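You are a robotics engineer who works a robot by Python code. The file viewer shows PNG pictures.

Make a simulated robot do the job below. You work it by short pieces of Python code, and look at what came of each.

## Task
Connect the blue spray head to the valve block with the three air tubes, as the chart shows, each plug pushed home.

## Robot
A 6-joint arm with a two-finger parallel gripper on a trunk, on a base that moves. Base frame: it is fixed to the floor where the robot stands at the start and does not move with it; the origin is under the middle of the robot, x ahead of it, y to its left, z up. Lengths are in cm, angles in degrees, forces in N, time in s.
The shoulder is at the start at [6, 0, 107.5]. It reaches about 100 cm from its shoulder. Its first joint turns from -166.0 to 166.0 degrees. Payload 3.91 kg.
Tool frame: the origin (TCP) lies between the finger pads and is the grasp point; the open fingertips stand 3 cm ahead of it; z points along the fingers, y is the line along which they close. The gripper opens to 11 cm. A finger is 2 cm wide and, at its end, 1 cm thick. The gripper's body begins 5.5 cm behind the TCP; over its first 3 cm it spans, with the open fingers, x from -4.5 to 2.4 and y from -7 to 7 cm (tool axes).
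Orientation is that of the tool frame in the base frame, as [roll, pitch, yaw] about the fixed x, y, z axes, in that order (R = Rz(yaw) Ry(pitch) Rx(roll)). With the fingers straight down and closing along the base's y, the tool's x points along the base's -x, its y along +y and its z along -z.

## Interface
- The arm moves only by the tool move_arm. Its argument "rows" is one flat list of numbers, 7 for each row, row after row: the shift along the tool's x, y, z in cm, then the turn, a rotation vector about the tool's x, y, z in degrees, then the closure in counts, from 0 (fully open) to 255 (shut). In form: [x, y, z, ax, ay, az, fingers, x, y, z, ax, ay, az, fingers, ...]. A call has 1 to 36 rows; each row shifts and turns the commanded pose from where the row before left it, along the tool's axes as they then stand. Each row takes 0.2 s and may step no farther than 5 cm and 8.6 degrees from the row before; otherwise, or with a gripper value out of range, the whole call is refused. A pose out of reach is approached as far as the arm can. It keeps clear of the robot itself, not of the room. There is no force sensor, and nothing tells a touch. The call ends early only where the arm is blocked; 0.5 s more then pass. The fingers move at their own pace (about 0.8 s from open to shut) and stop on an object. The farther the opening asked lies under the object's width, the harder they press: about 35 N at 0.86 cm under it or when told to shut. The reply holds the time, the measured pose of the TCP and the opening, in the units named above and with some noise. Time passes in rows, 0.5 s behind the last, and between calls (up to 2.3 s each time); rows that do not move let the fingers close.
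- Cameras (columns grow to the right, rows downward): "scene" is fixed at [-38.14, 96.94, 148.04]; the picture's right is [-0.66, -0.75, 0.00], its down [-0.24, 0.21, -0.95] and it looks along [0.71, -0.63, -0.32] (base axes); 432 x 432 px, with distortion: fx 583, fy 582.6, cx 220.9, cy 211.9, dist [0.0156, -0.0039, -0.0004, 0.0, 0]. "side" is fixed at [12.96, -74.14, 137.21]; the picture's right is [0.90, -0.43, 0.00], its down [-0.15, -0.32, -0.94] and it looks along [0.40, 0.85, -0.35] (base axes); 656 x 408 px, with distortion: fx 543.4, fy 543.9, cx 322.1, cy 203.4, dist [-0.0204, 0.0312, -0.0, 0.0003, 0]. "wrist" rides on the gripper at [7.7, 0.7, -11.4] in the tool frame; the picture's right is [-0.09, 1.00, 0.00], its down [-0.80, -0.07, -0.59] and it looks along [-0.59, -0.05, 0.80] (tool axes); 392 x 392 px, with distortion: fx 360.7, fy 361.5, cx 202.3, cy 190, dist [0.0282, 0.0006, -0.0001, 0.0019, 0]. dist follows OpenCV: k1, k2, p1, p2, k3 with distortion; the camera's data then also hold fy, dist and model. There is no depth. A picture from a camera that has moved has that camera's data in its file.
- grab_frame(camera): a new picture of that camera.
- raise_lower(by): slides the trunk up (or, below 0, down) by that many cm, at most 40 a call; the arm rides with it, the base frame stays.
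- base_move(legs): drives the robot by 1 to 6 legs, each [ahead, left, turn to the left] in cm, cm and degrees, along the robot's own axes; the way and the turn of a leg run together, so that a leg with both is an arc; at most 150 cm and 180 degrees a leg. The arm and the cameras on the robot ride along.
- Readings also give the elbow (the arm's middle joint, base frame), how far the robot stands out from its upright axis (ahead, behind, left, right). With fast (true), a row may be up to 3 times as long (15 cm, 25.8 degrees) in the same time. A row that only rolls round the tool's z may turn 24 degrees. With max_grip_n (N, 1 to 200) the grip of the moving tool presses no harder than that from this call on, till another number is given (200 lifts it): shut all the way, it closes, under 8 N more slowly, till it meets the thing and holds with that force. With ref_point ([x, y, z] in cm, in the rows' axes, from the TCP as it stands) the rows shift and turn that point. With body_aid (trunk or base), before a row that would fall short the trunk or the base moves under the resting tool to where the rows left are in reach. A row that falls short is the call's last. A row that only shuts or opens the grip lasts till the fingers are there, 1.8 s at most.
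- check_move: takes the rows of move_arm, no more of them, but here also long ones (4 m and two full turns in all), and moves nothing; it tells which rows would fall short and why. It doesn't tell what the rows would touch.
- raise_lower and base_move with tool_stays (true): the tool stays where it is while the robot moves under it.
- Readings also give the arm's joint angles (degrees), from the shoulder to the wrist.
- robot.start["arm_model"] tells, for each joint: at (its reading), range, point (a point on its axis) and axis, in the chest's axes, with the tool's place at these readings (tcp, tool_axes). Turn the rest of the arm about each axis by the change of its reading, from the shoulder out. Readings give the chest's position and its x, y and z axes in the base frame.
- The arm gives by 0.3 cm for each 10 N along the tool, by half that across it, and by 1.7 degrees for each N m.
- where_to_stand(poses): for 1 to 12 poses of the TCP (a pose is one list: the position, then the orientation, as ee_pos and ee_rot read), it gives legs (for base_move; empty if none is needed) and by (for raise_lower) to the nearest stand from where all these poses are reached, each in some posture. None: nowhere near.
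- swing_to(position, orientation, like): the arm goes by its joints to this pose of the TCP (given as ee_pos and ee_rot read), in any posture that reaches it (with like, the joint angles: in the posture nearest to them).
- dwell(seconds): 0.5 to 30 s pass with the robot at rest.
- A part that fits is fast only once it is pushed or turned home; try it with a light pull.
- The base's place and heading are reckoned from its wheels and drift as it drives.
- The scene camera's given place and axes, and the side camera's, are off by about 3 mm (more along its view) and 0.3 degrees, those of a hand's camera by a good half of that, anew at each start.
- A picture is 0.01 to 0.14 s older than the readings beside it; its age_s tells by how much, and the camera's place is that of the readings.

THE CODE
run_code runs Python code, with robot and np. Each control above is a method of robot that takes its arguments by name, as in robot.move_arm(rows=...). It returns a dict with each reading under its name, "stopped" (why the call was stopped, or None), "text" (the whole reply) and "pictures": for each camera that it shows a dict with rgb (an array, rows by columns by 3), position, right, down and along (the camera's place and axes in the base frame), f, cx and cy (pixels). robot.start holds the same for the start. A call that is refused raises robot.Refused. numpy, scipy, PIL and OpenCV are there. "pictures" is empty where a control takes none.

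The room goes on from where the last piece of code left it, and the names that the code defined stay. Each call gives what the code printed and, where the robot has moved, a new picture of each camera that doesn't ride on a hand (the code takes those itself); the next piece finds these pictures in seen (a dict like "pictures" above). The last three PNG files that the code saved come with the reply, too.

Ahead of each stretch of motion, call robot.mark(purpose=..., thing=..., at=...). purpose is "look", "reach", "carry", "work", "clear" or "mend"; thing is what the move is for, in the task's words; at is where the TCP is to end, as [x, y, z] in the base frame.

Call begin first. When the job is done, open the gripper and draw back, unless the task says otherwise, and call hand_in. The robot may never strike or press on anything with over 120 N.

Request:
begin()

```text
The code runs in /workdir/runs/start0.
t: 0.0
ee_pos: [8.49, 32.83, 125.94]
ee_rot: [180.0, 0.0, -179.9]
opening: 10.99
joint angles: [-96.9, 1.5, 0.0, 87.4, 0.0, 91.2, 96.9]
elbow: [6.41, -3.87, 150.62]
trunk travel left (down, up): [-49.0, 5.0]
robot x, y, heading: [0.07, -0.02, 0.0]
stands out: [28.0, 28.0, 39.8, 28.0]
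chest position: [-0.08, -0.06, 107.58]
chest axes: [[1.0, 0.0, 0.0005], [0.0, 1.0, -0.0006], [-0.0005, 0.0006, 1.0]]
at 0 s; pictures: scene, side
```

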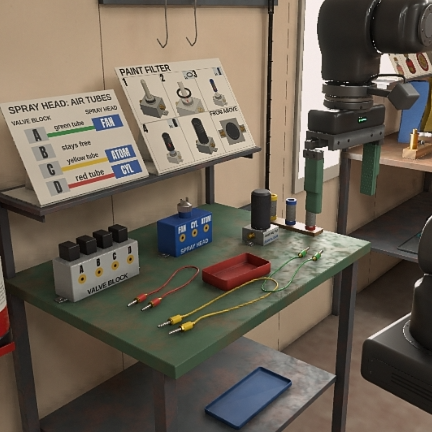

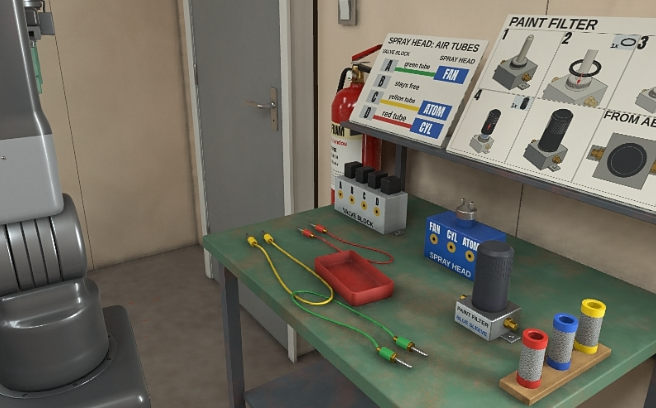

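```python
import cv2, pickle
from PIL import Image
print({k:v for k,v in robot.start.items() if k!='pictures'})
P=robot.start['pictures']
for k,v in P.items():
    print(k,{a:b for a,b in v.items() if a!='rgb'})
def save(img,name,box=None,s=3):
    if box is not None:
        img=img[box[1]:box[3],box[0]:box[2]]
    im=cv2.resize(img,None,fx=s,fy=s,interpolation=cv2.INTER_CUBIC)
    Image.fromarray(im).save(name)
save(P['scene']['rgb'],'scene.png',s=3)
save(P['side']['rgb'],'side.png',(180,0,656,408),s=3)
w=robot.grab_frame(camera='wrist')
print(w['text'])
save(w['pictures']['wrist']['rgb'],'wrist.png',s=2)
```

```text
{'stopped': None, 'text': 't: 0.0\nee_pos: [8.49, 32.83, 125.94]\nee_rot: [180.0, 0.0, -179.9]\nopening: 10.99\njoint angles: [-96.9, 1.5, 0.0, 87.4, 0.0, 91.2, 96.9]\nelbow: [6.41, -3.87, 150.62]\ntrunk travel left (down, up): [-49.0, 5.0]\nrobot x, y, heading: [0.07, -0.02, 0.0]\nstands out: [28.0, 28.0, 39.8, 28.0]\nchest position: [-0.08, -0.06, 107.58]\nchest axes: [[1.0, 0.0, 0.0005], [0.0, 1.0, -0.0006], [-0.0005, 0.0006, 1.0]]', 't': 0.0, 'ee_pos': [8.49, 32.83, 125.94], 'ee_rot': [180.0, 0.0, -179.9], 'opening': 10.99, 'joint angles': [-96.9, 1.5, 0.0, 87.4, 0.0, 91.2, 96.9], 'elbow': [6.41, -3.87, 150.62], 'trunk travel left (down, up)': [-49.0, 5.0], 'robot x, y, heading': [0.07, -0.02, 0.0], 'stands out': [28.0, 28.0, 39.8, 28.0], 'chest position': [-0.08, -0.06, 107.58], 'chest axes': [[1.0, 0.0, 0.0005], [0.0, 1.0, -0.0006], [-0.0005, 0.0006, 1.0]], 'arm_model': {'at': [-96.94, 1.45, 0.0, 87.38, 0.0, 91.16, 96.94], 'range': [[-164.0, 164.0], [-84.0, 118.0], [0.0, 0.0], [2.0, 152.0], [-164.0, 164.0], [-115.0, 115.0], [-172.0, 172.0]], 'point': [[6.04, -0.06, -17.99], [6.05, -0.07, 0.01], [6.02, 0.25, 12.9], [6.55, -3.97, 43.12], [5.14, 7.56,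 38.36], [8.65, 32.64, 38.87], [8.64, 32.65, 31.87]], 'axis': [[-0.0005, 0.0006, -1.0], [-0.9927, -0.1208, 0.0004], [0.0, 0.0, 0.0], [-0.9927, -0.1208, 0.0004], [-0.1208, 0.9925, 0.021], [-0.9927, -0.1208, 0.0004], [-0.0005, 0.0007, -1.0]], 'slides': [False, False, False, False, False, False, False], 'tcp': [8.64, 32.66, 18.37], 'tool_axes': [[-1.0, 0.0, 0.0005], [0.0, 1.0, 0.0007], [-0.0005, 0.0007, -1.0]]}}
scene {'position': array([-38.14,  96.94, 148.04]), 'right': array([-0.6642, -0.7475,  0.    ]), 'down': array([-0.2413,  0.2144, -0.9465]), 'along': array([ 0.7075, -0.6287, -0.3228]), 'f': 583.0, 'cx': 220.9, 'cy': 211.9, 'fy': 582.6, 'dist': array([ 0.0156, -0.0039, -0.0004,  0.    ,  0.    ]), 'model': 'radial', 'age_s': 0.028}
wrist {'position': array([  0.95,  33.52, 137.24]), 'right': array([ 8.560e-02,  9.963e-01, -5.000e-04]), 'down': array([ 0.8009, -0.0685,  0.5949]), 'along': array([ 0.5926, -0.0513, -0.8038]), 'f': 360.7, 'cx': 202.3, 'cy': 190.0, 'fy': 361.5, 'dist': array([ 0.0282,  0.0006, -0.0001,  0.0019,  0.    ]), 'model': 'radial', 'age_s': 0.03}
side {'position': array([ 12.96, -74.14, 137.21]), 'right': array([ 0.9044, -0.4266,  0.    ]), 'down': array([-0.1512, -0.3206, -0.9351]), 'along': array([ 0.3989,  0.8457, -0.3545]), 'f': 543.4, 'cx': 322.1, 'cy': 203.4, 'fy': 543.9, 'dist': array([-0.0204,  0.0312, -0.    ,  0.0003,  0.    ]), 'model': 'radial', 'age_s': 0.046}
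taken
at 0 s; pictures: scene.png, side.png, wrist.png
```

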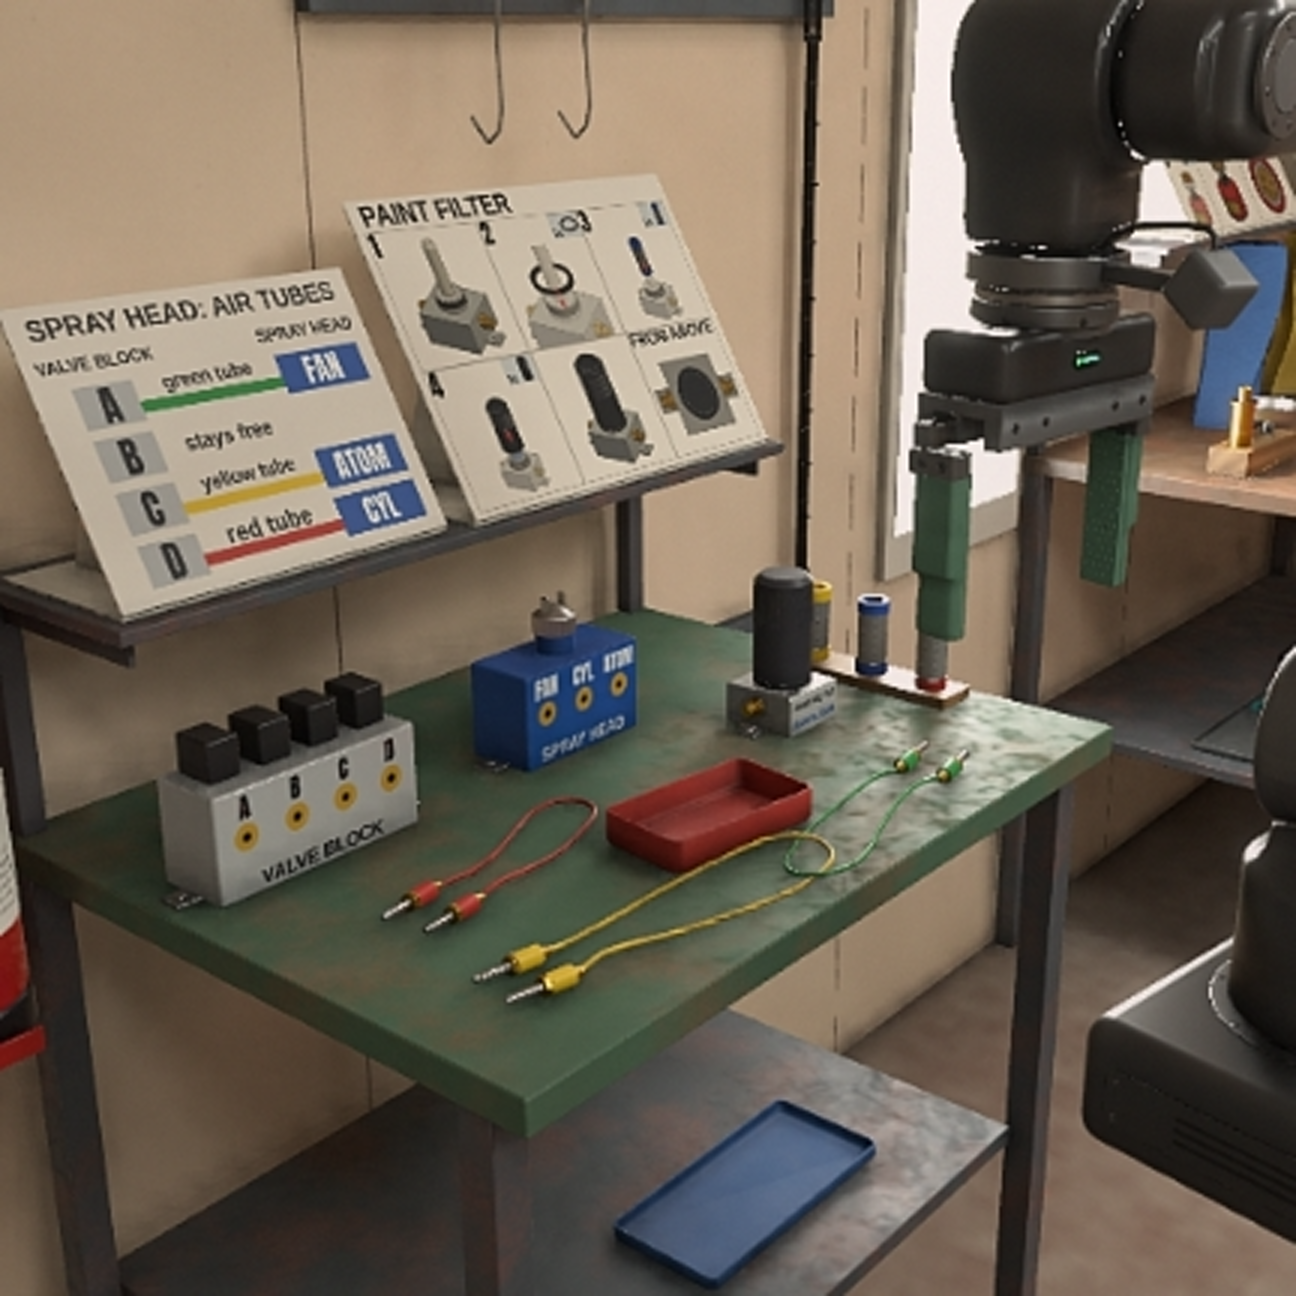

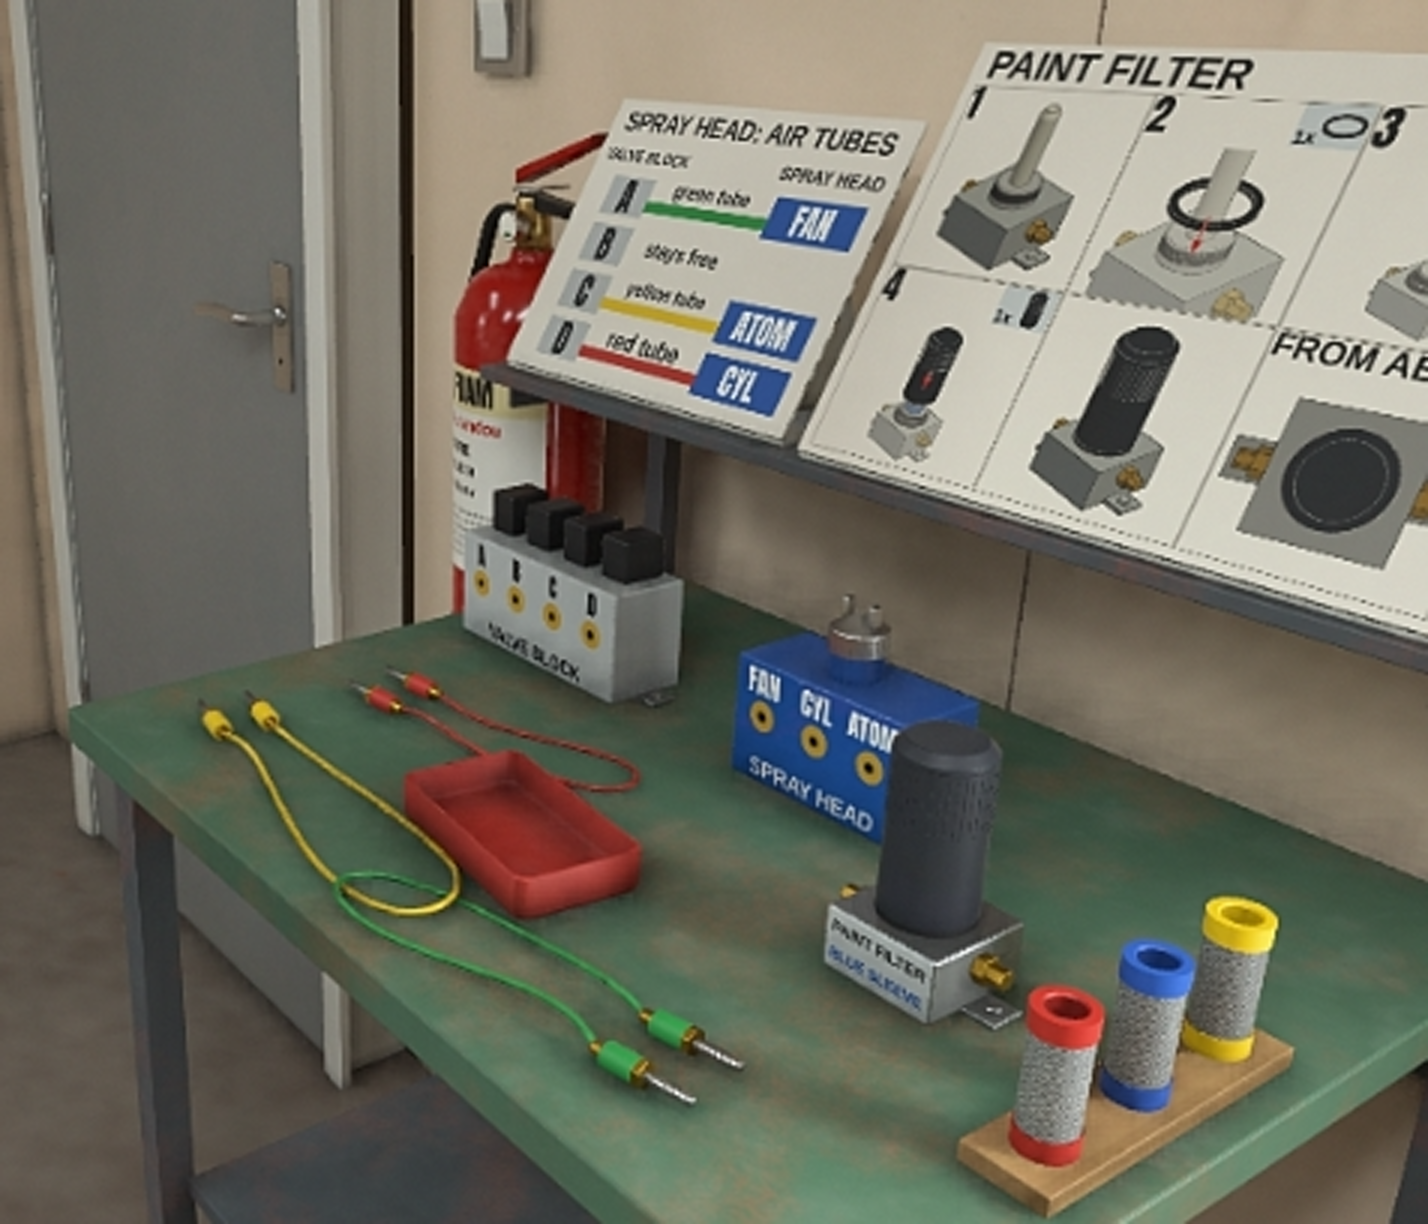

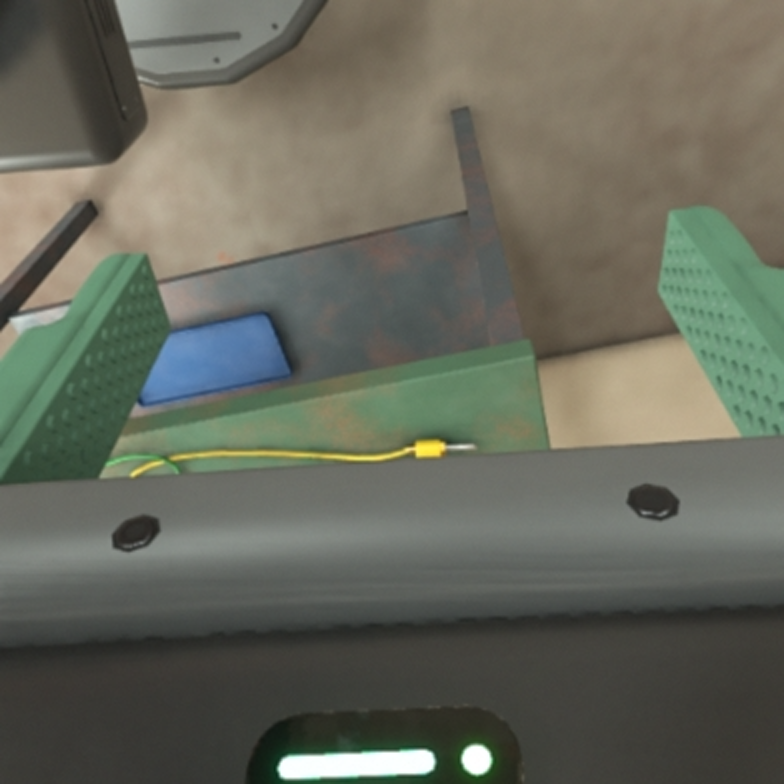

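```python
from scipy.spatial.transform import Rotation as Rot
from scipy.optimize import least_squares
def grab(cam,n=6):
    ims=[];ps=[]
    for i in range(n):
        r=robot.grab_frame(camera=cam); p=r['pictures'][cam]; ims.append(p['rgb'].astype(np.float32)); ps.append(p)
    q=dict(p); q['rgb']=np.clip(np.mean(ims,0)+0.5,0,255).astype(np.uint8)
    for k in ['position','right','down','along']:
        q[k]=np.mean([np.array(x[k]) for x in ps],0)
    return q
def camR(p):
    R=np.array([p['right'],p['down'],p['along']],float)
    U,S,Vt=np.linalg.svd(R); return U@Vt
def K(p): return np.array([[p['f'],0,p['cx']],[0,p.get('fy',p['f']),p['cy']],[0,0,1.]])
def proj(p,X):
    X=np.atleast_2d(np.array(X,float)); R=camR(p)
    Xc=(X-np.array(p['position']))@R.T
    uv,_=cv2.projectPoints(Xc,np.zeros(3),np.zeros(3),K(p),np.array(p['dist'],float))
    return uv.reshape(-1,2)
def ray(p,uv):
    n=cv2.undistortPoints(np.array(uv,float).reshape(1,1,2),K(p),np.array(p['dist'],float)).reshape(2)
    d=camR(p).T@np.array([n[0],n[1],1]); return np.array(p['position'],float),d/np.linalg.norm(d)
def tri(*obs):
    A=np.zeros((3,3));b=np.zeros(3)
    for p,uv in obs:
        o,d=ray(p,uv); M=np.eye(3)-np.outer(d,d); A+=M;b+=M@o
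    X=np.linalg.solve(A,b)
    return X,[np.round(proj(p,X)[0]-np.array(uv),2) for p,uv in obs]
def onz(p,uv,z):
    o,d=ray(p,uv); return o+d*(z-o[2])/d[2]
def zoom(p,box,name,s=8,pts=None,grid=10):
    img=p['rgb'] if isinstance(p,dict) else p
    x0,y0,x1,y1=box
    im=cv2.resize(img[y0:y1,x0:x1],None,fx=s,fy=s,interpolation=cv2.INTER_CUBIC).copy()
    if grid:
        for x in range((x0//grid+1)*grid,x1,grid):
            X=int((x-x0+0.5)*s); cv2.line(im,(X,0),(X,8),(255,255,255),1); cv2.putText(im,str(x),(X-12,20),0,0.4,(255,255,255),1)
        for y in range((y0//grid+1)*grid,y1,grid):
            Y=int((y-y0+0.5)*s); cv2.line(im,(0,Y),(8,Y),(255,255,255),1); cv2.putText(im,str(y),(10,Y+4),0,0.4,(255,255,255),1)
    if pts is not None:
        for u,v in pts:
            c=(int(round((u-x0+0.5)*s)),int(round((v-y0+0.5)*s))); cv2.drawMarker(im,c,(255,0,255),cv2.MARKER_CROSS,9,1)
    if name: Image.fromarray(im).save(name)
    return im
S0=grab('scene',10); D0=grab('side',10); W0=grab('wrist',6)
zoom(S0,(40,190,230,345),'a.png',s=7)
zoom(D0,(230,150,500,320),'b.png',s=5)
zoom(S0,(190,180,350,320),'c.png',s=8)
print(robot.grab_frame(camera='side')['text'])
```

```text
taken
at 0 s; pictures: a.png, b.png, c.png
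```

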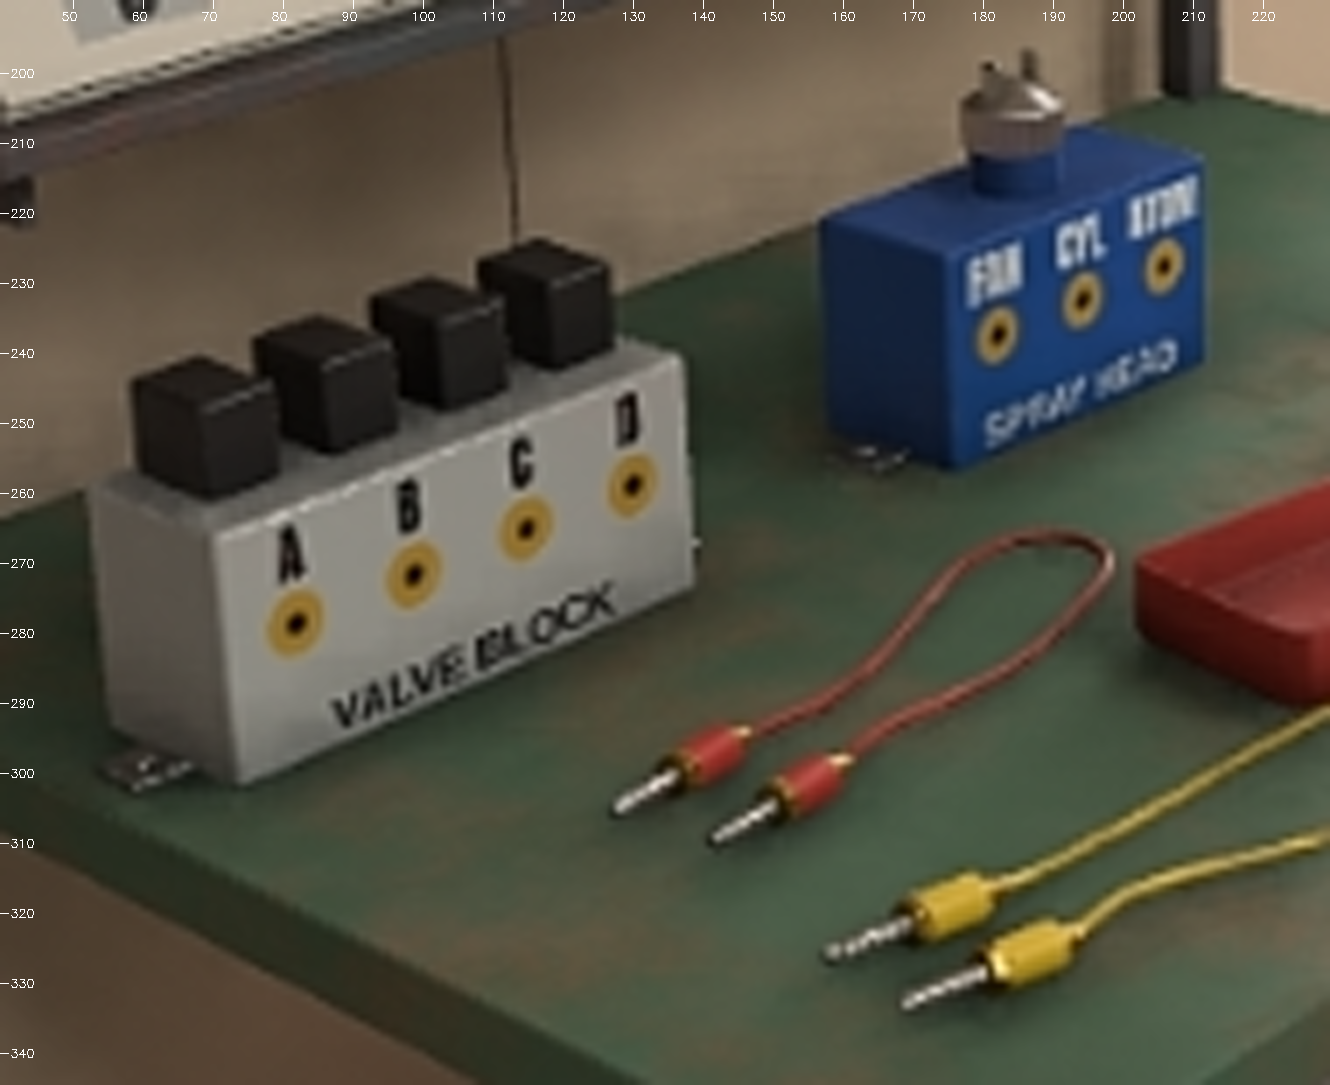

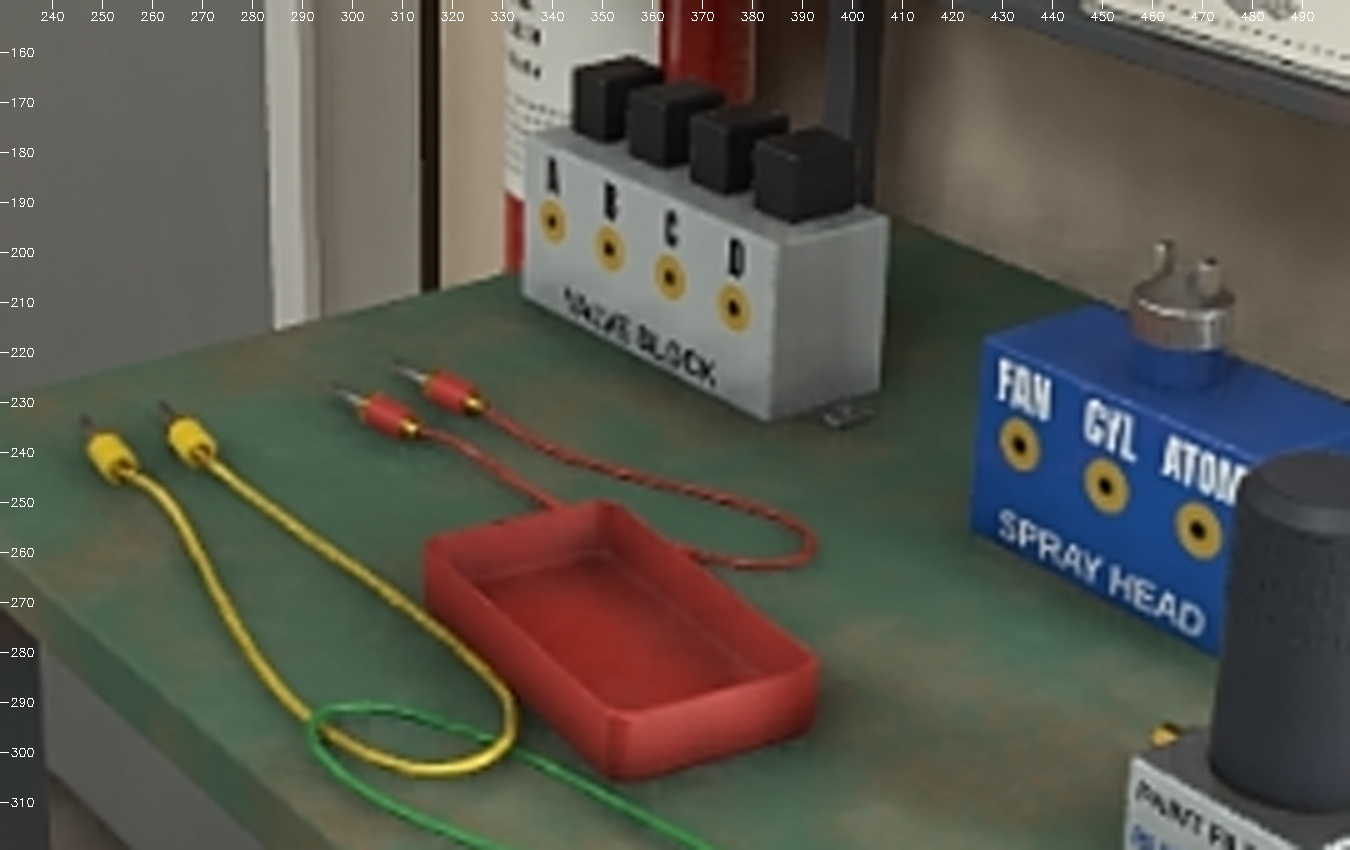

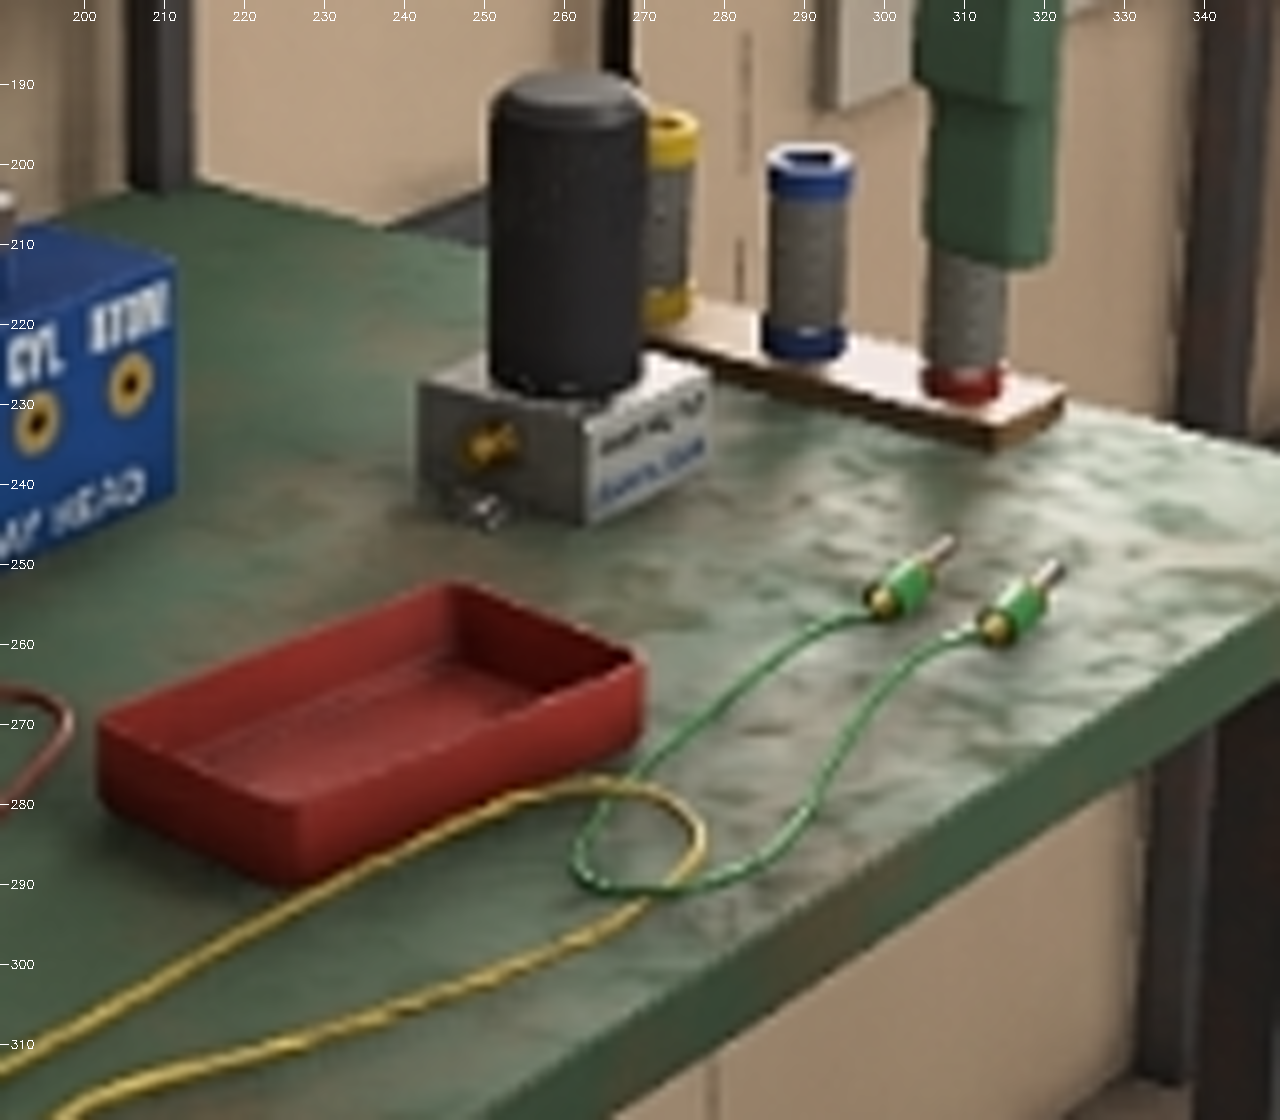

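```python
def darkc(p,uv,r=2.5):
    g=p['rgb'].astype(float)[:,:,:2].mean(2)
    u,v=uv
    for it in range(4):
        ys,xs=np.mgrid[int(v-r-1):int(v+r+3),int(u-r-1):int(u+r+3)]
        m=((xs-u)**2+(ys-v)**2<=r*r)
        val=g[ys,xs]; hi=np.percentile(val[m],75)
        w=np.clip(hi-val,0,None)*m
        u=(w*xs).sum()/w.sum(); v=(w*ys).sum()/w.sum()
    return np.array([u,v])
sc={'A':(81.8,278.6),'B':(98.6,271.6),'C':(114.7,265),'D':(129.8,258.7),'FAN':(182,237.3),'CYL':(194,232.4),'ATOM':(205.7,227.5)}
sd={'A':(340,193.7),'B':(351.3,199.2),'C':(363.3,205),'D':(376.2,211),'FAN':(433.4,238.3),'CYL':(450.7,246.6),'ATOM':(469.1,255.4)}
ports={};scuv={};sduv={}
for k in sc:
    a=darkc(S0,sc[k]);b=darkc(D0,sd[k]); scuv[k]=a; sduv[k]=b
    X,e=tri((S0,a),(D0,b)); ports[k]=X; print(k,a.round(2),b.round(2),X.round(2),e)
zoom(D0,(280,275,350,320),'a.png',s=16)
zoom(S0,(250,265,295,305),'b.png',s=20)
zoom(D0,(350,290,660,408),'c.png',s=5)
```

```text
A [ 81.91 278.62] [339.91 193.89] [72.22 40.75 91.02] [array([0.4 , 0.92]), array([ 0.36, -0.82])]
B [ 98.7  271.64] [351.32 199.36] [72.96 36.01 91.03] [array([0.41, 0.94]), array([ 0.39, -0.88])]
C [114.8  265.11] [363.46 205.1 ] [73.68 31.24 91.04] [array([0.37, 0.85]), array([ 0.38, -0.85])]
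D [129.97 258.82] [376.2  211.26] [74.4  26.49 91.05] [array([0.39, 0.89]), array([ 0.42, -0.93])]
FAN [182.06 237.31] [433.35 238.56] [77.19  8.2  91.11] [array([0.38, 0.86]), array([ 0.51, -1.12])]
CYL [193.94 232.19] [450.63 246.77] [77.95  3.49 91.14] [array([0.41, 0.93]), array([ 0.58, -1.27])]
ATOM [205.78 227.5 ] [469.06 255.57] [78.61 -1.3  91.17] [array([0.37, 0.84]), array([ 0.56, -1.21])]
at 0 s; pictures: a.png, b.png, c.png
```

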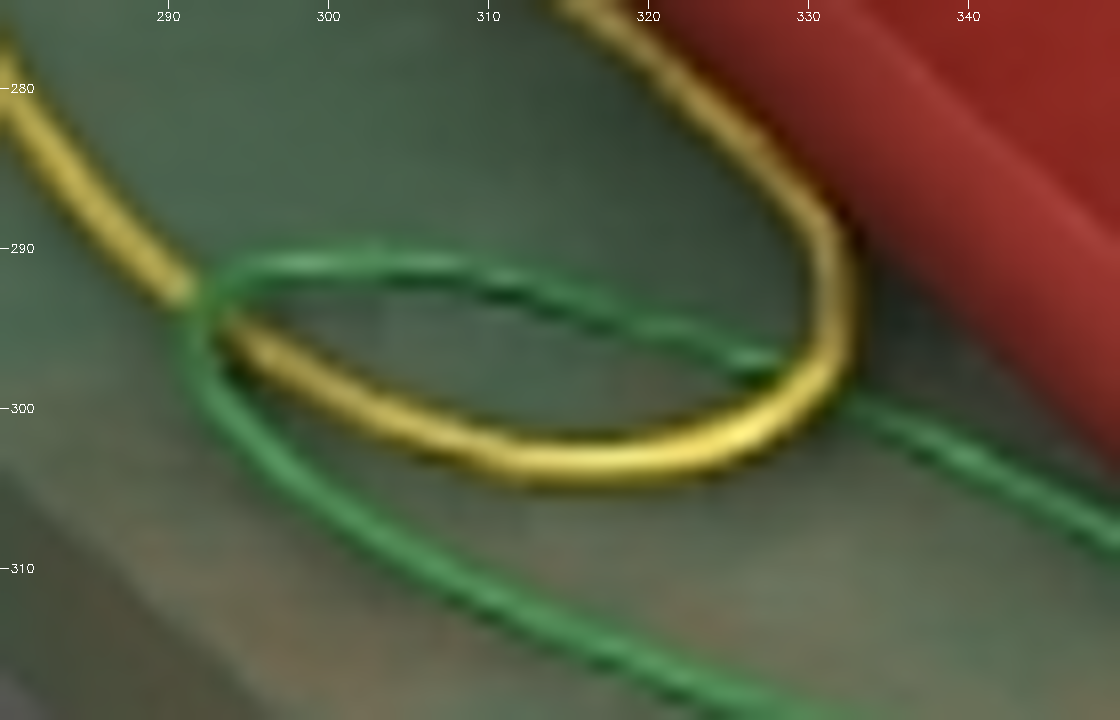

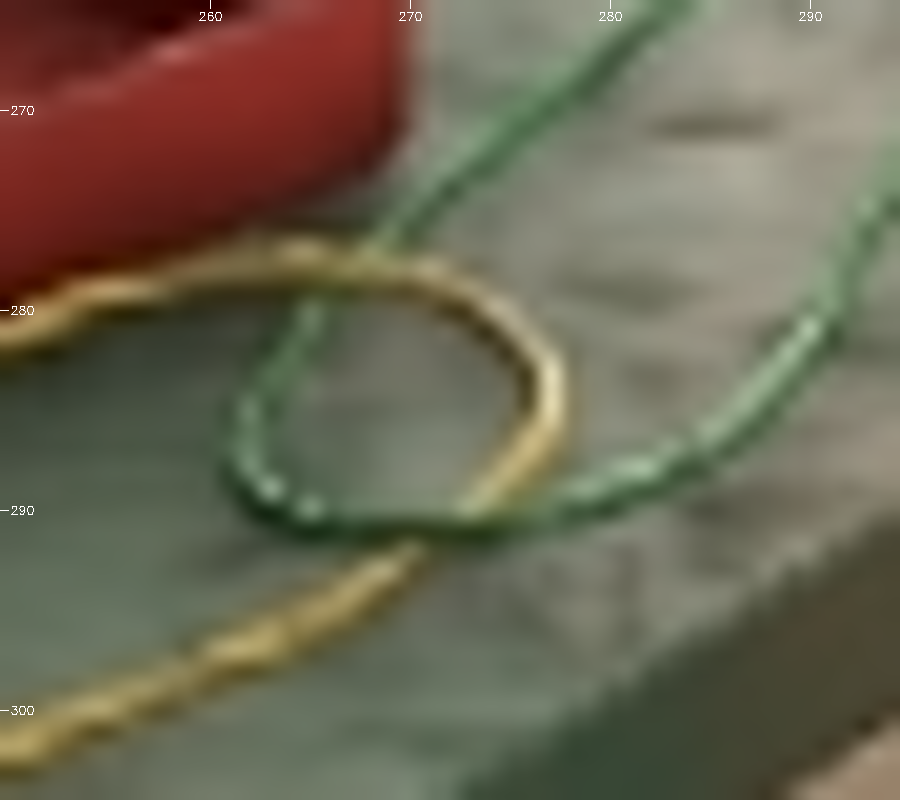

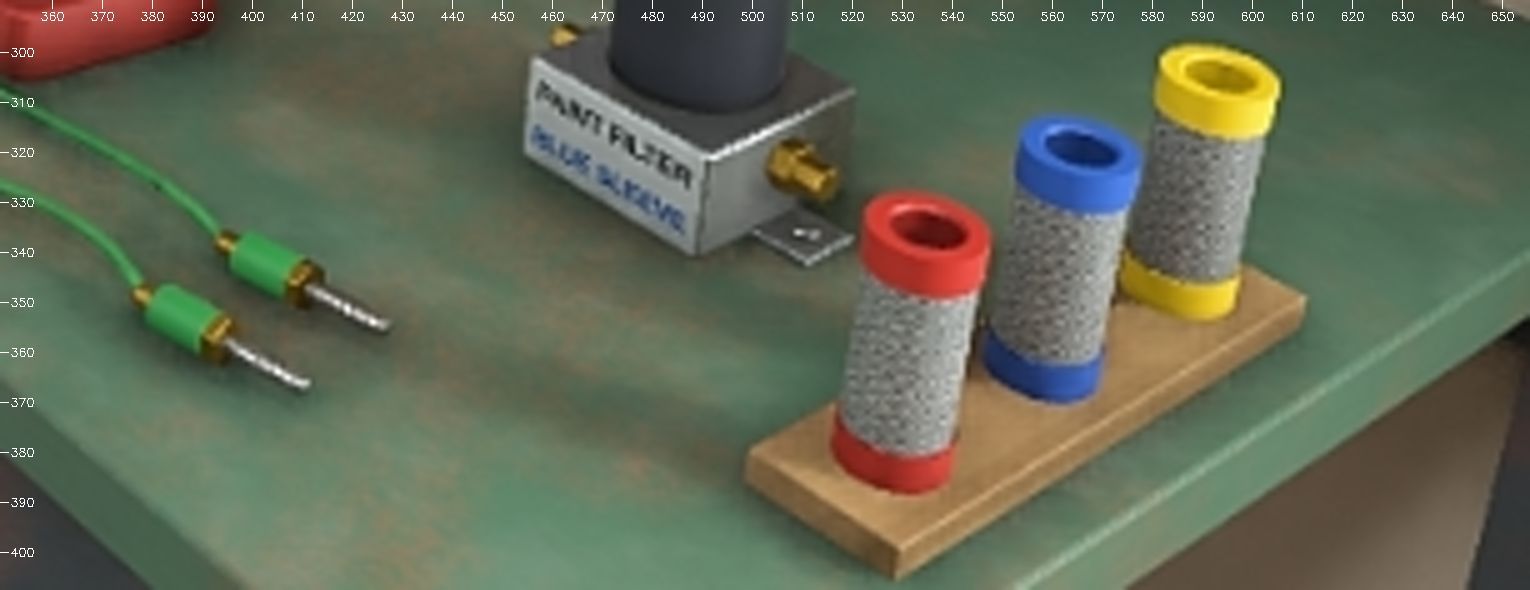

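```python
def zs(box,s,x,y): return (box[0]+x/s-0.5, box[1]+y/s-0.5)
bS=(40,190); bD=(230,150); bS2=(190,180); bD2=(350,290)
pts={
'red1_body':(zs(bS,7,711,753),zs(bD,5,452,391)),
'red2_body':(zs(bS,7,811,782),zs(bD,5,386,415)),
'red1_tip':(zs(bS,7,614,810),zs(bD,5,394,363)),
'red2_tip':(zs(bS,7,711,843),zs(bD,5,334,386)),
'yel1_body':(zs(bS,7,952,904),zs(bD,5,189,440)),
'yel2_body':(zs(bS,7,1032,953),zs(bD,5,110,456)),
'yel1_tip':(zs(bS,7,826,956),zs(bD,5,163,404)),
'yel2_tip':(zs(bS,7,903,1005),zs(bD,5,84,417)),
'grn1_body':(zs(bS2,8,903,587),zs(bD2,5,267,263)),
'grn2_body':(zs(bS2,8,1017,611),zs(bD2,5,184,318)),
'grn1_tip':(zs(bS2,8,952,541),zs(bD2,5,388,326)),
'grn2_tip':(zs(bS2,8,1059,567),zs(bD2,5,310,386)),
'vb_botD':(zs(bS,7,695,587),zs(bD,5,770,421)),
'vb_topD':(zs(bS,7,683,356),zs(bD,5,776,243)),
'vb_botA':(zs(bS,7,241,785),zs(bD,5,524,294)),
'vb_topA':(zs(bS,7,216,537),zs(bD,5,526,140)),
'sh_botL':(zs(bS,7,955,469),zs(bD,5,972,528)),
'sh_topL':(zs(bS,7,948,256),zs(bD,5,986,340)),
'sh_nozzle':(zs(bS,7,989,62),zs(bD,5,1164,241)),
'tray_top_nearR':(zs(bS2,8,645,660),zs(bD,5,618,714)),
'tray_top_farR':(zs(bS2,8,455,583),zs(bD,5,818,657)),
'tray_top_nearL':(zs(bS2,8,290,802),zs(bD,5,426,545)),
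'tray_top_farL':(zs(bS2,8,99,730),zs(bD,5,607,502)),
'filter_top':(zs(bS2,8,568,88),(495,247)),
'filter_botR':(zs(bS2,8,711,468),zs(bD2,5,698,254)),
'filter_botL':(zs(bS2,8,590,524),zs(bD2,5,526,152)),
'tab_FL':((175,367),(203,236.5)),
'shelf_FL':((42,209),(340,123)),
}
PT={}
for k,(a,b) in pts.items():
    X,e=tri((S0,a),(D0,b)); PT[k]=X; print(k,X.round(2),e)
```

```text
red1_body [62.39 31.63 87.07] [array([0.4 , 0.78]), array([ 0.39, -0.75])]
red2_body [58.51 30.43 87.09] [array([0.5 , 0.92]), array([ 0.49, -0.89])]
red1_tip [61.35 36.01 86.99] [array([0.36, 0.71]), array([ 0.34, -0.65])]
red2_tip [57.73 34.83 86.89] [array([0.33, 0.62]), array([ 0.31, -0.57])]
yel1_body [49.43 31.75 87.02] [array([0.52, 0.86]), array([ 0.49, -0.81])]
yel2_body [45.68 31.68 86.97] [array([0.48, 0.75]), array([ 0.44, -0.69])]
yel1_tip [49.73 36.22 86.9 ] [array([0.36, 0.61]), array([ 0.32, -0.54])]
yel2_tip [45.93 36.24 86.95] [array([0.38, 0.62]), array([ 0.34, -0.54])]
grn1_body [ 54.88 -14.97  87.24] [array([0.39, 0.56]), array([ 0.6 , -1.01])]
grn2_body [ 51.07 -16.26  87.23] [array([0.4 , 0.54]), array([ 0.62, -1.  ])]
grn1_tip [ 56.38 -19.25  87.27] [array([0.39, 0.56]), array([ 0.63, -1.08])]
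grn2_tip [ 52.75 -20.5   87.12] [array([0.36, 0.48]), array([ 0.58, -0.96])]
vb_botD [74.95 23.84 86.25] [array([0.26, 0.55]), array([ 0.28, -0.59])]
vb_topD [74.9  23.88 95.08] [array([0.34, 0.83]), array([ 0.38, -0.9 ])]
vb_botA [71.95 43.31 86.24] [array([0.38, 0.82]), array([ 0.34, -0.71])]
vb_topA [72.05 43.31 94.76] [array([0.61, 1.51]), array([ 0.54, -1.31])]
sh_botL [76.93 10.6  86.32] [array([0.4 , 0.83]), array([ 0.5 , -1.05])]
sh_topL [76.97 10.64 94.95] [array([0.4 , 0.97]), array([ 0.53, -1.22])]
sh_nozzle [ 81.2    5.26 100.43] [array([0.34, 0.98]), array([ 0.52, -1.32])]
tray_top_nearR [53.52 -1.05 89.12] [array([0.34, 0.54]), array([ 0.46, -0.78])]
tray_top_farR [61.84 -0.8  89.22] [array([0.18, 0.32]), array([ 0.25, -0.46])]
tray_top_nearL [53.13 14.12 89.05] [array([0.65, 1.09]), array([ 0.75, -1.29])]
tray_top_farL [61.4  14.6  88.84] [array([0.18, 0.34]), array([ 0.21, -0.41])]
filter_top [ 71.21 -15.28 100.65] [array([0.58, 1.43]), array([ 1.1 , -2.51])]
filter_botR [ 68.01 -19.64  86.51] [array([0.18, 0.31]), array([ 0.3 , -0.57])]
filter_botL [ 66.96 -12.43  86.49] [array([0.39, 0.68]), array([ 0.6 , -1.14])]
tab_FL [37.09 41.35 85.68] [array([0.54, 0.78]), array([ 0.45, -0.62])]
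shelf_FL [ 75.3   47.01 107.92] [array([0.74, 2.39]), array([ 0.63, -2.03])]
at 0 s; pictures: none, as the robot has not moved
```

```python
TZ=86.24
def plen(P): return np.linalg.norm(np.diff(P,axis=0),axis=1).sum()
red=[zs(bS,7,*q) for q in [(748,733),(820,705),(870,670),(920,605),(970,560),(1040,535),(1090,540),(1112,562),(1075,610),(1020,660),(950,695),(890,725),(850,758)]]
yel=[zs(bD,5,*q) for q in [(208,456),(300,533),(400,603),(470,660),(510,700),(512,735),(480,762),(430,770),(370,757),(315,722),(260,660),(210,575),(175,510),(130,473)]]
grn=[(394,337.5),(385,327),(370,318),(350,307.5),(330,298.5),(315,293.5),(303,290.7),(294,292),(291.5,296),(296,304),(310,312.5),(330,320),(350,326),(364,332),(372,339),(377,347)]
RP=np.array([onz(S0,q,86.9) for q in red]); YP=np.array([onz(D0,q,86.3) for q in yel]); GP=np.array([onz(D0,q,86.3) for q in grn])
print(plen(RP),plen(YP),plen(GP)); print(RP.round(1),YP.round(1),GP.round(1))
AM=robot.start['arm_model']
CH=np.array(robot.start['chest position']); CA=np.array(robot.start['chest axes']).T
def fk(q,ch=None):
    ch=CH if ch is None else np.array(ch)
    T=np.eye(4); pts=[]
    for i in range(7):
        ax=np.array(AM['axis'][i]); p=np.array(AM['point'][i])
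        pts.append(CA@(T[:3,:3]@p+T[:3,3])+ch)
        if np.linalg.norm(ax)<0.5: continue
        R=Rot.from_rotvec(ax/np.linalg.norm(ax)*np.radians(q[i]-AM['at'][i])).as_matrix()
        M=np.eye(4); M[:3,:3]=R; M[:3,3]=p-R@p; T=T@M
    pos=CA@(T[:3,:3]@np.array(AM['tcp'])+T[:3,3])+ch
    R=CA@T[:3,:3]@np.array(AM['tool_axes']).T
    return pos,R,np.array(pts)
def ik(pos,R,q0):
    idx=[0,1,3,4,5,6]
    def f(x):
        q=np.zeros(7); q[idx]=x; p,Rm,_=fk(q)
        return np.r_[p-pos,20*Rot.from_matrix(Rm@R.T).as_rotvec()]
    s=least_squares(f,np.array(q0)[idx]); q=np.zeros(7); q[idx]=s.x; return q,np.linalg.norm(s.fun)
R0=np.diag([-1.,1,-1])
def Rh(head,tilt,roll=0):
    # heading of tool -x; tilt: fingers lean forward by tilt
    return Rot.from_euler('z',head,degrees=True).as_matrix()@Rot.from_euler('x',roll,degrees=True).as_matrix()@Rot.from_euler('y',-tilt,degrees=True).as_matrix()@R0
print(Rh(0,20).round(2))
q0=np.array(robot.start['joint angles'])
for name,p,h in [('R1',(62.6,30.8,89.6),103),('R2',(58.6,29.6,89.6),100),('Y1',(49.4,31,89.6),86),('Y2',(45.7,31,89.6),87),('G1',(54.6,-14,89.6),-71),('G2',(50.8,-15.5,89.6),-69),('A',(69.7,40.3,93.6),8.7),('CYL',(75.4,3.1,93.6),8.7),('ATOM',(76,-1.7,93.6),8.7)]:
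    q,e=ik(np.array(p),Rh(h,20),[-np.degrees(np.arctan2(p[1],p[0])),30,0,80,0,70,0]); print(name,q.round(1),round(e,3),fk(q)[2][[3,5]].round(1).tolist())
```

```text
40.02134926544571 61.17744415755353 46.765264763231706
[[63.4 29.6 86.9]
 [63.5 26.6 86.9]
 [64.6 23.8 86.9]
 [67.6 19.4 86.9]
 [69.4 15.8 86.9]
 [69.5 12.5 86.9]
 [67.9 11.5 86.9]
 [65.9 12.1 86.9]
 [63.6 15.6 86.9]
 [61.8 19.5 86.9]
 [61.2 22.9 86.9]
 [60.8 25.8 86.9]
 [59.8 28.1 86.9]] [[49.9 30.9 86.3]
 [50.7 22.  86.3]
 [52.  14.4 86.3]
 [52.5  9.  86.3]
 [52.5  5.6 86.3]
 [51.5  3.3 86.3]
 [49.6  2.1 86.3]
 [47.8  2.4 86.3]
 [46.2  4.1 86.3]
 [45.3  7.2 86.3]
 [45.2 12.5 86.3]
 [45.9 20.  86.3]
 [46.7 26.3 86.3]
 [46.1 30.7 86.3]] [[ 54.8 -12.4  86.3]
 [ 55.1  -9.2  86.3]
 [ 54.2  -5.8  86.3]
 [ 52.7  -1.4  86.3]
 [ 50.9   2.8  86.3]
 [ 49.1   5.6  86.3]
 [ 47.5   7.5  86.3]
 [ 45.8   7.8  86.3]
 [ 44.9   6.6  86.3]
 [ 44.6   3.7  86.3]
 [ 45.7   0.1  86.3]
 [ 47.8  -3.5  86.3]
 [ 50.   -6.5  86.3]
 [ 51.2  -9.   86.3]
 [ 51.4 -11.2  86.3]
 [ 51.1 -13.4  86.3]]
[[-0.94  0.    0.34]
 [ 0.    1.    0.  ]
 [-0.34  0.   -0.94]]
R1 [-27.9  60.6   0.   58.7  23.1  57.5 -87. ] 0.0 [[36.9, 16.3, 133.1], [64.2, 24.0, 108.9]]
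R2 [-28.8  56.2   0.   68.5  24.5  51.3 -86. ] 0.0 [[34.9, 15.7, 135.7], [59.8, 22.7, 108.9]]
Y1 [-36.1  48.5   0.   86.1  27.   35.2 -70.7] 0.0 [[29.3, 16.9, 139.8], [48.9, 24.0, 108.9]]
Y2 [-38.6  46.2   0.   91.4  28.8  32.  -71.6] 0.0 [[27.5, 17.1, 141.0], [45.3, 24.0, 108.9]]
G1 [  2.8  48.1   0.  100.6 -39.9  29.7 103. ] 0.0 [[34.6, -1.5, 140.0], [52.3, -7.4, 108.9]]
G2 [  6.   45.6   0.  108.1 -47.8  24.3 106.7] 0.0 [[33.1, -3.0, 141.2], [48.3, -9.0, 108.9]]
A [-40.   65.4   0.   47.5 -13.3  50.6  38.2] 0.0 [[34.3, 23.6, 130.1], [62.8, 39.2, 112.9]]
CYL [-8.  57.2  0.  62.5  0.4 40.3 -1. ] 0.0 [[39.1, 4.5, 135.1], [68.5, 2.0, 112.9]]
ATOM [-3.5 57.8  0.  60.7  2.7 41.5 -6.9] 0.0 [[39.6, 1.9, 134.7], [69.1, -2.8, 112.9]]
at 0 s; pictures: none, as the robot has not moved
```

```python
ps=[robot.grab_frame(camera='wrist') for i in range(5)]
print(ps[0].keys())
for r in ps: print(r['pictures']['wrist']['position'],r['pictures']['wrist']['along'],r['pictures']['wrist']['right'],r['pictures']['wrist']['age_s'])
from scipy.interpolate import CubicSpline, PchipInterpolator
def Rm(rot): return Rot.from_euler('xyz',rot,degrees=True).as_matrix()
ST={'p':np.array(robot.start['ee_pos']),'R':Rm(robot.start['ee_rot']),'g':0,'q':np.array(robot.start['joint angles']),'ch':CH}
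def htr(R):
    M=R@R0.T
    a=Rot.from_matrix(M).as_euler('ZXY',degrees=True)
    return np.array([a[0],a[1],-a[2]])[[0,2,1]]   # head,tilt,roll
def cnt(w): return float(np.clip(255*(1-w/11.0),0,255))
def plan(wps,vmax=4.2,wmax=7.5,ease=(2.0,3.0),nmin=2):
    # wps: list of (pos,(head,tilt,roll),grip counts); smooth path from the commanded pose
    P=[np.r_[ST['p'],htr(ST['R']),ST['g']]]+[np.r_[p,h,g] for p,h,g in wps]
    P=np.array(P,float)
    d=np.maximum(np.linalg.norm(np.diff(P[:,:3],axis=0),axis=1)/vmax,np.linalg.norm(np.diff(P[:,3:6],axis=0),axis=1)/wmax)
    s=np.r_[0,np.cumsum(np.maximum(d,1e-3))]
    sp=PchipInterpolator(s,P,axis=0)
    ss=np.linspace(0,s[-1],1500); Q=sp(ss)
    dd=np.maximum(np.linalg.norm(np.diff(Q[:,:3],axis=0),axis=1)/vmax,np.linalg.norm(np.diff(Q[:,3:6],axis=0),axis=1)/wmax)
    L=np.r_[0,np.cumsum(dd+1e-9)]
    n=nmin
    while True:
        t=np.arange(n)+0.5
        v=np.minimum(1,np.minimum(t/ease[0] if ease[0] else 1,(n-t)/ease[1] if ease[1] else 1))*np.ones(n)
        if v.sum()>=L[-1]: break
        n+=1
    c=np.cumsum(v)/v.sum()*L[-1]
    Qs=sp(np.interp(c,L,ss)); Qs[-1]=P[-1]
    return [(q[:3],Rh(*q[3:6]),q[6]) for q in Qs]
def torows(poses):
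    p,R=ST['p'],ST['R']; rows=[]
    for p2,R2,g in poses:
        rows+=list(R.T@(p2-p))+list(np.degrees(Rot.from_matrix(R.T@R2).as_rotvec()))+[int(round(g))]
        p,R=p2,R2
    return [float(x) for x in rows]
def sim(poses,show=True):
    q=ST['q'].copy(); out=[]
    for p,R,g in poses:
        q,e=ik(p-(np.array(ST['ch'])-CH),R,q); out.append(q)
        if show: print(p.round(1),htr(R).round(0),int(g),q.round(0),round(e,2))
    return np.array(out)
LOG=[]
def go(poses,**kw):
    rows=torows(poses)
    r=robot.move_arm(rows=rows,**kw)
    ST['p'],ST['R'],ST['g']=np.array(poses[-1][0],float),poses[-1][1],poses[-1][2]
    ST['q']=np.array(r['joint angles']); ST['ch']=np.array(r['chest position']); ST['r']=r
    LOG.append((ST['p'].copy(),ST['R'].copy(),r))
    print('stopped',r['stopped'],'t',r['t'],'cmd',ST['p'].round(2),htr(ST['R']).round(2),'meas',r['ee_pos'],htr(Rm(r['ee_rot'])).round(2),'open',r['opening'],'q',r['joint angles'],'chest',r['chest position'])
    return r
print(htr(Rh(100,20,3)),htr(ST['R']))
ps_=plan([((32,33,118),(25,14,0),cnt(7)),((54,30,104),(78,20,0),cnt(3.4)),((62.4,30.2,96.5),(103,20,0),cnt(3.0))])
sim(ps_); print(robot.check_move(rows=torows(ps_))['text'])
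```

```text
dict_keys(['stopped', 'text', 'taken', 'pictures'])
[  0.95  33.52 137.24] [ 0.5926 -0.0513 -0.8038] [ 8.560e-02  9.963e-01 -5.000e-04] 0.03
[  0.95  33.52 137.24] [ 0.5926 -0.0513 -0.8038] [ 8.560e-02  9.963e-01 -5.000e-04] 0.03
[  0.95  33.52 137.24] [ 0.5926 -0.0513 -0.8038] [ 8.560e-02  9.963e-01 -5.000e-04] 0.03
[  0.95  33.52 137.24] [ 0.5926 -0.0513 -0.8038] [ 8.560e-02  9.963e-01 -5.000e-04] 0.03
[  0.95  33.52 137.24] [ 0.5926 -0.0513 -0.8038] [ 8.560e-02  9.963e-01 -5.000e-04] 0.03
[100.  20.   3.] [1.00000000e-01 1.24240417e-17 1.27222187e-14]
[  9.5  32.8 125.7] [1. 1. 0.] 4 [-96.   2.   0.  87.  -1.  91.  95.] 0.0
[ 12.6  32.9 124.9] [3. 3. 0.] 16 [-92.   3.   0.  89.  -3.  89.  89.] 0.0
[ 16.6  32.9 123.7] [6. 6. 0.] 32 [-86.   4.   0.  90.  -5.  85.  80.] 0.0
[ 20.6  33.  122.5] [10.  8.  0.] 48 [-81.   5.   0.  91.  -8.  81.  72.] 0.0
[ 24.5  33.  121.1] [15. 10.  0.] 63 [-75.   7.   0.  93.  -9.  76.  63.] 0.0
[ 28.5  33.  119.5] [20. 13.  0.] 78 [-70.   9.   0.  93. -10.  70.  53.] 0.0
[ 32.3  33.  117.9] [25. 14.  0.] 93 [-65.  11.   0.  94. -10.  64.  43.] 0.0
[ 36.1  32.8 116. ] [32. 15.  0.] 109 [-59.  14.   0.  93.  -8.  59.  30.] 0.0
[ 39.5  32.3 114.1] [39. 17.  0.] 124 [-54.  17.   0.  93.  -5.  54.  17.] 0.0
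[ 42.6  31.7 112.2] [47. 18.  0.] 138 [-49.  20.   0.  92.  -1.  50.   3.] 0.0
[ 45.5  31.1 110.3] [54. 19.  0.] 150 [-44.  24.   0.  90.   4.  48. -12.] 0.0
[ 48.2  30.6 108.4] [62. 19.  0.] 160 [-40.  28.   0.  87.   9.  48. -27.] 0.0
[ 50.9  30.2 106.4] [69. 20.  0.] 169 [-37.  32.   0.  83.  14.  49. -40.] 0.0
[ 53.6  30.  104.3] [77. 20.  0.] 175 [-34.  36.   0.  79.  17.  51. -52.] 0.0
[ 56.2  30.  102.2] [84. 20.  0.] 179 [-31.  41.   0.  73.  20.  54. -63.] 0.0
[ 58.8  30.  100. ] [92. 20.  0.] 183 [-30.  47.   0.  68.  21.  58. -72.] 0.0
[60.8 30.1 98. ] [98. 20.  0.] 184 [-28.  51.   0.  63.  22.  61. -79.] 0.0
[62.  30.2 96.9] [102.  20.   0.] 185 [-28.  54.   0.  60.  22.  63. -83.] 0.0
[62.4 30.2 96.5] [103.  20.   0.] 185 [-28.  54.   0.  59.  22.  63. -85.] 0.0
every row is in reach
at 0 s; pictures: scene, side
```

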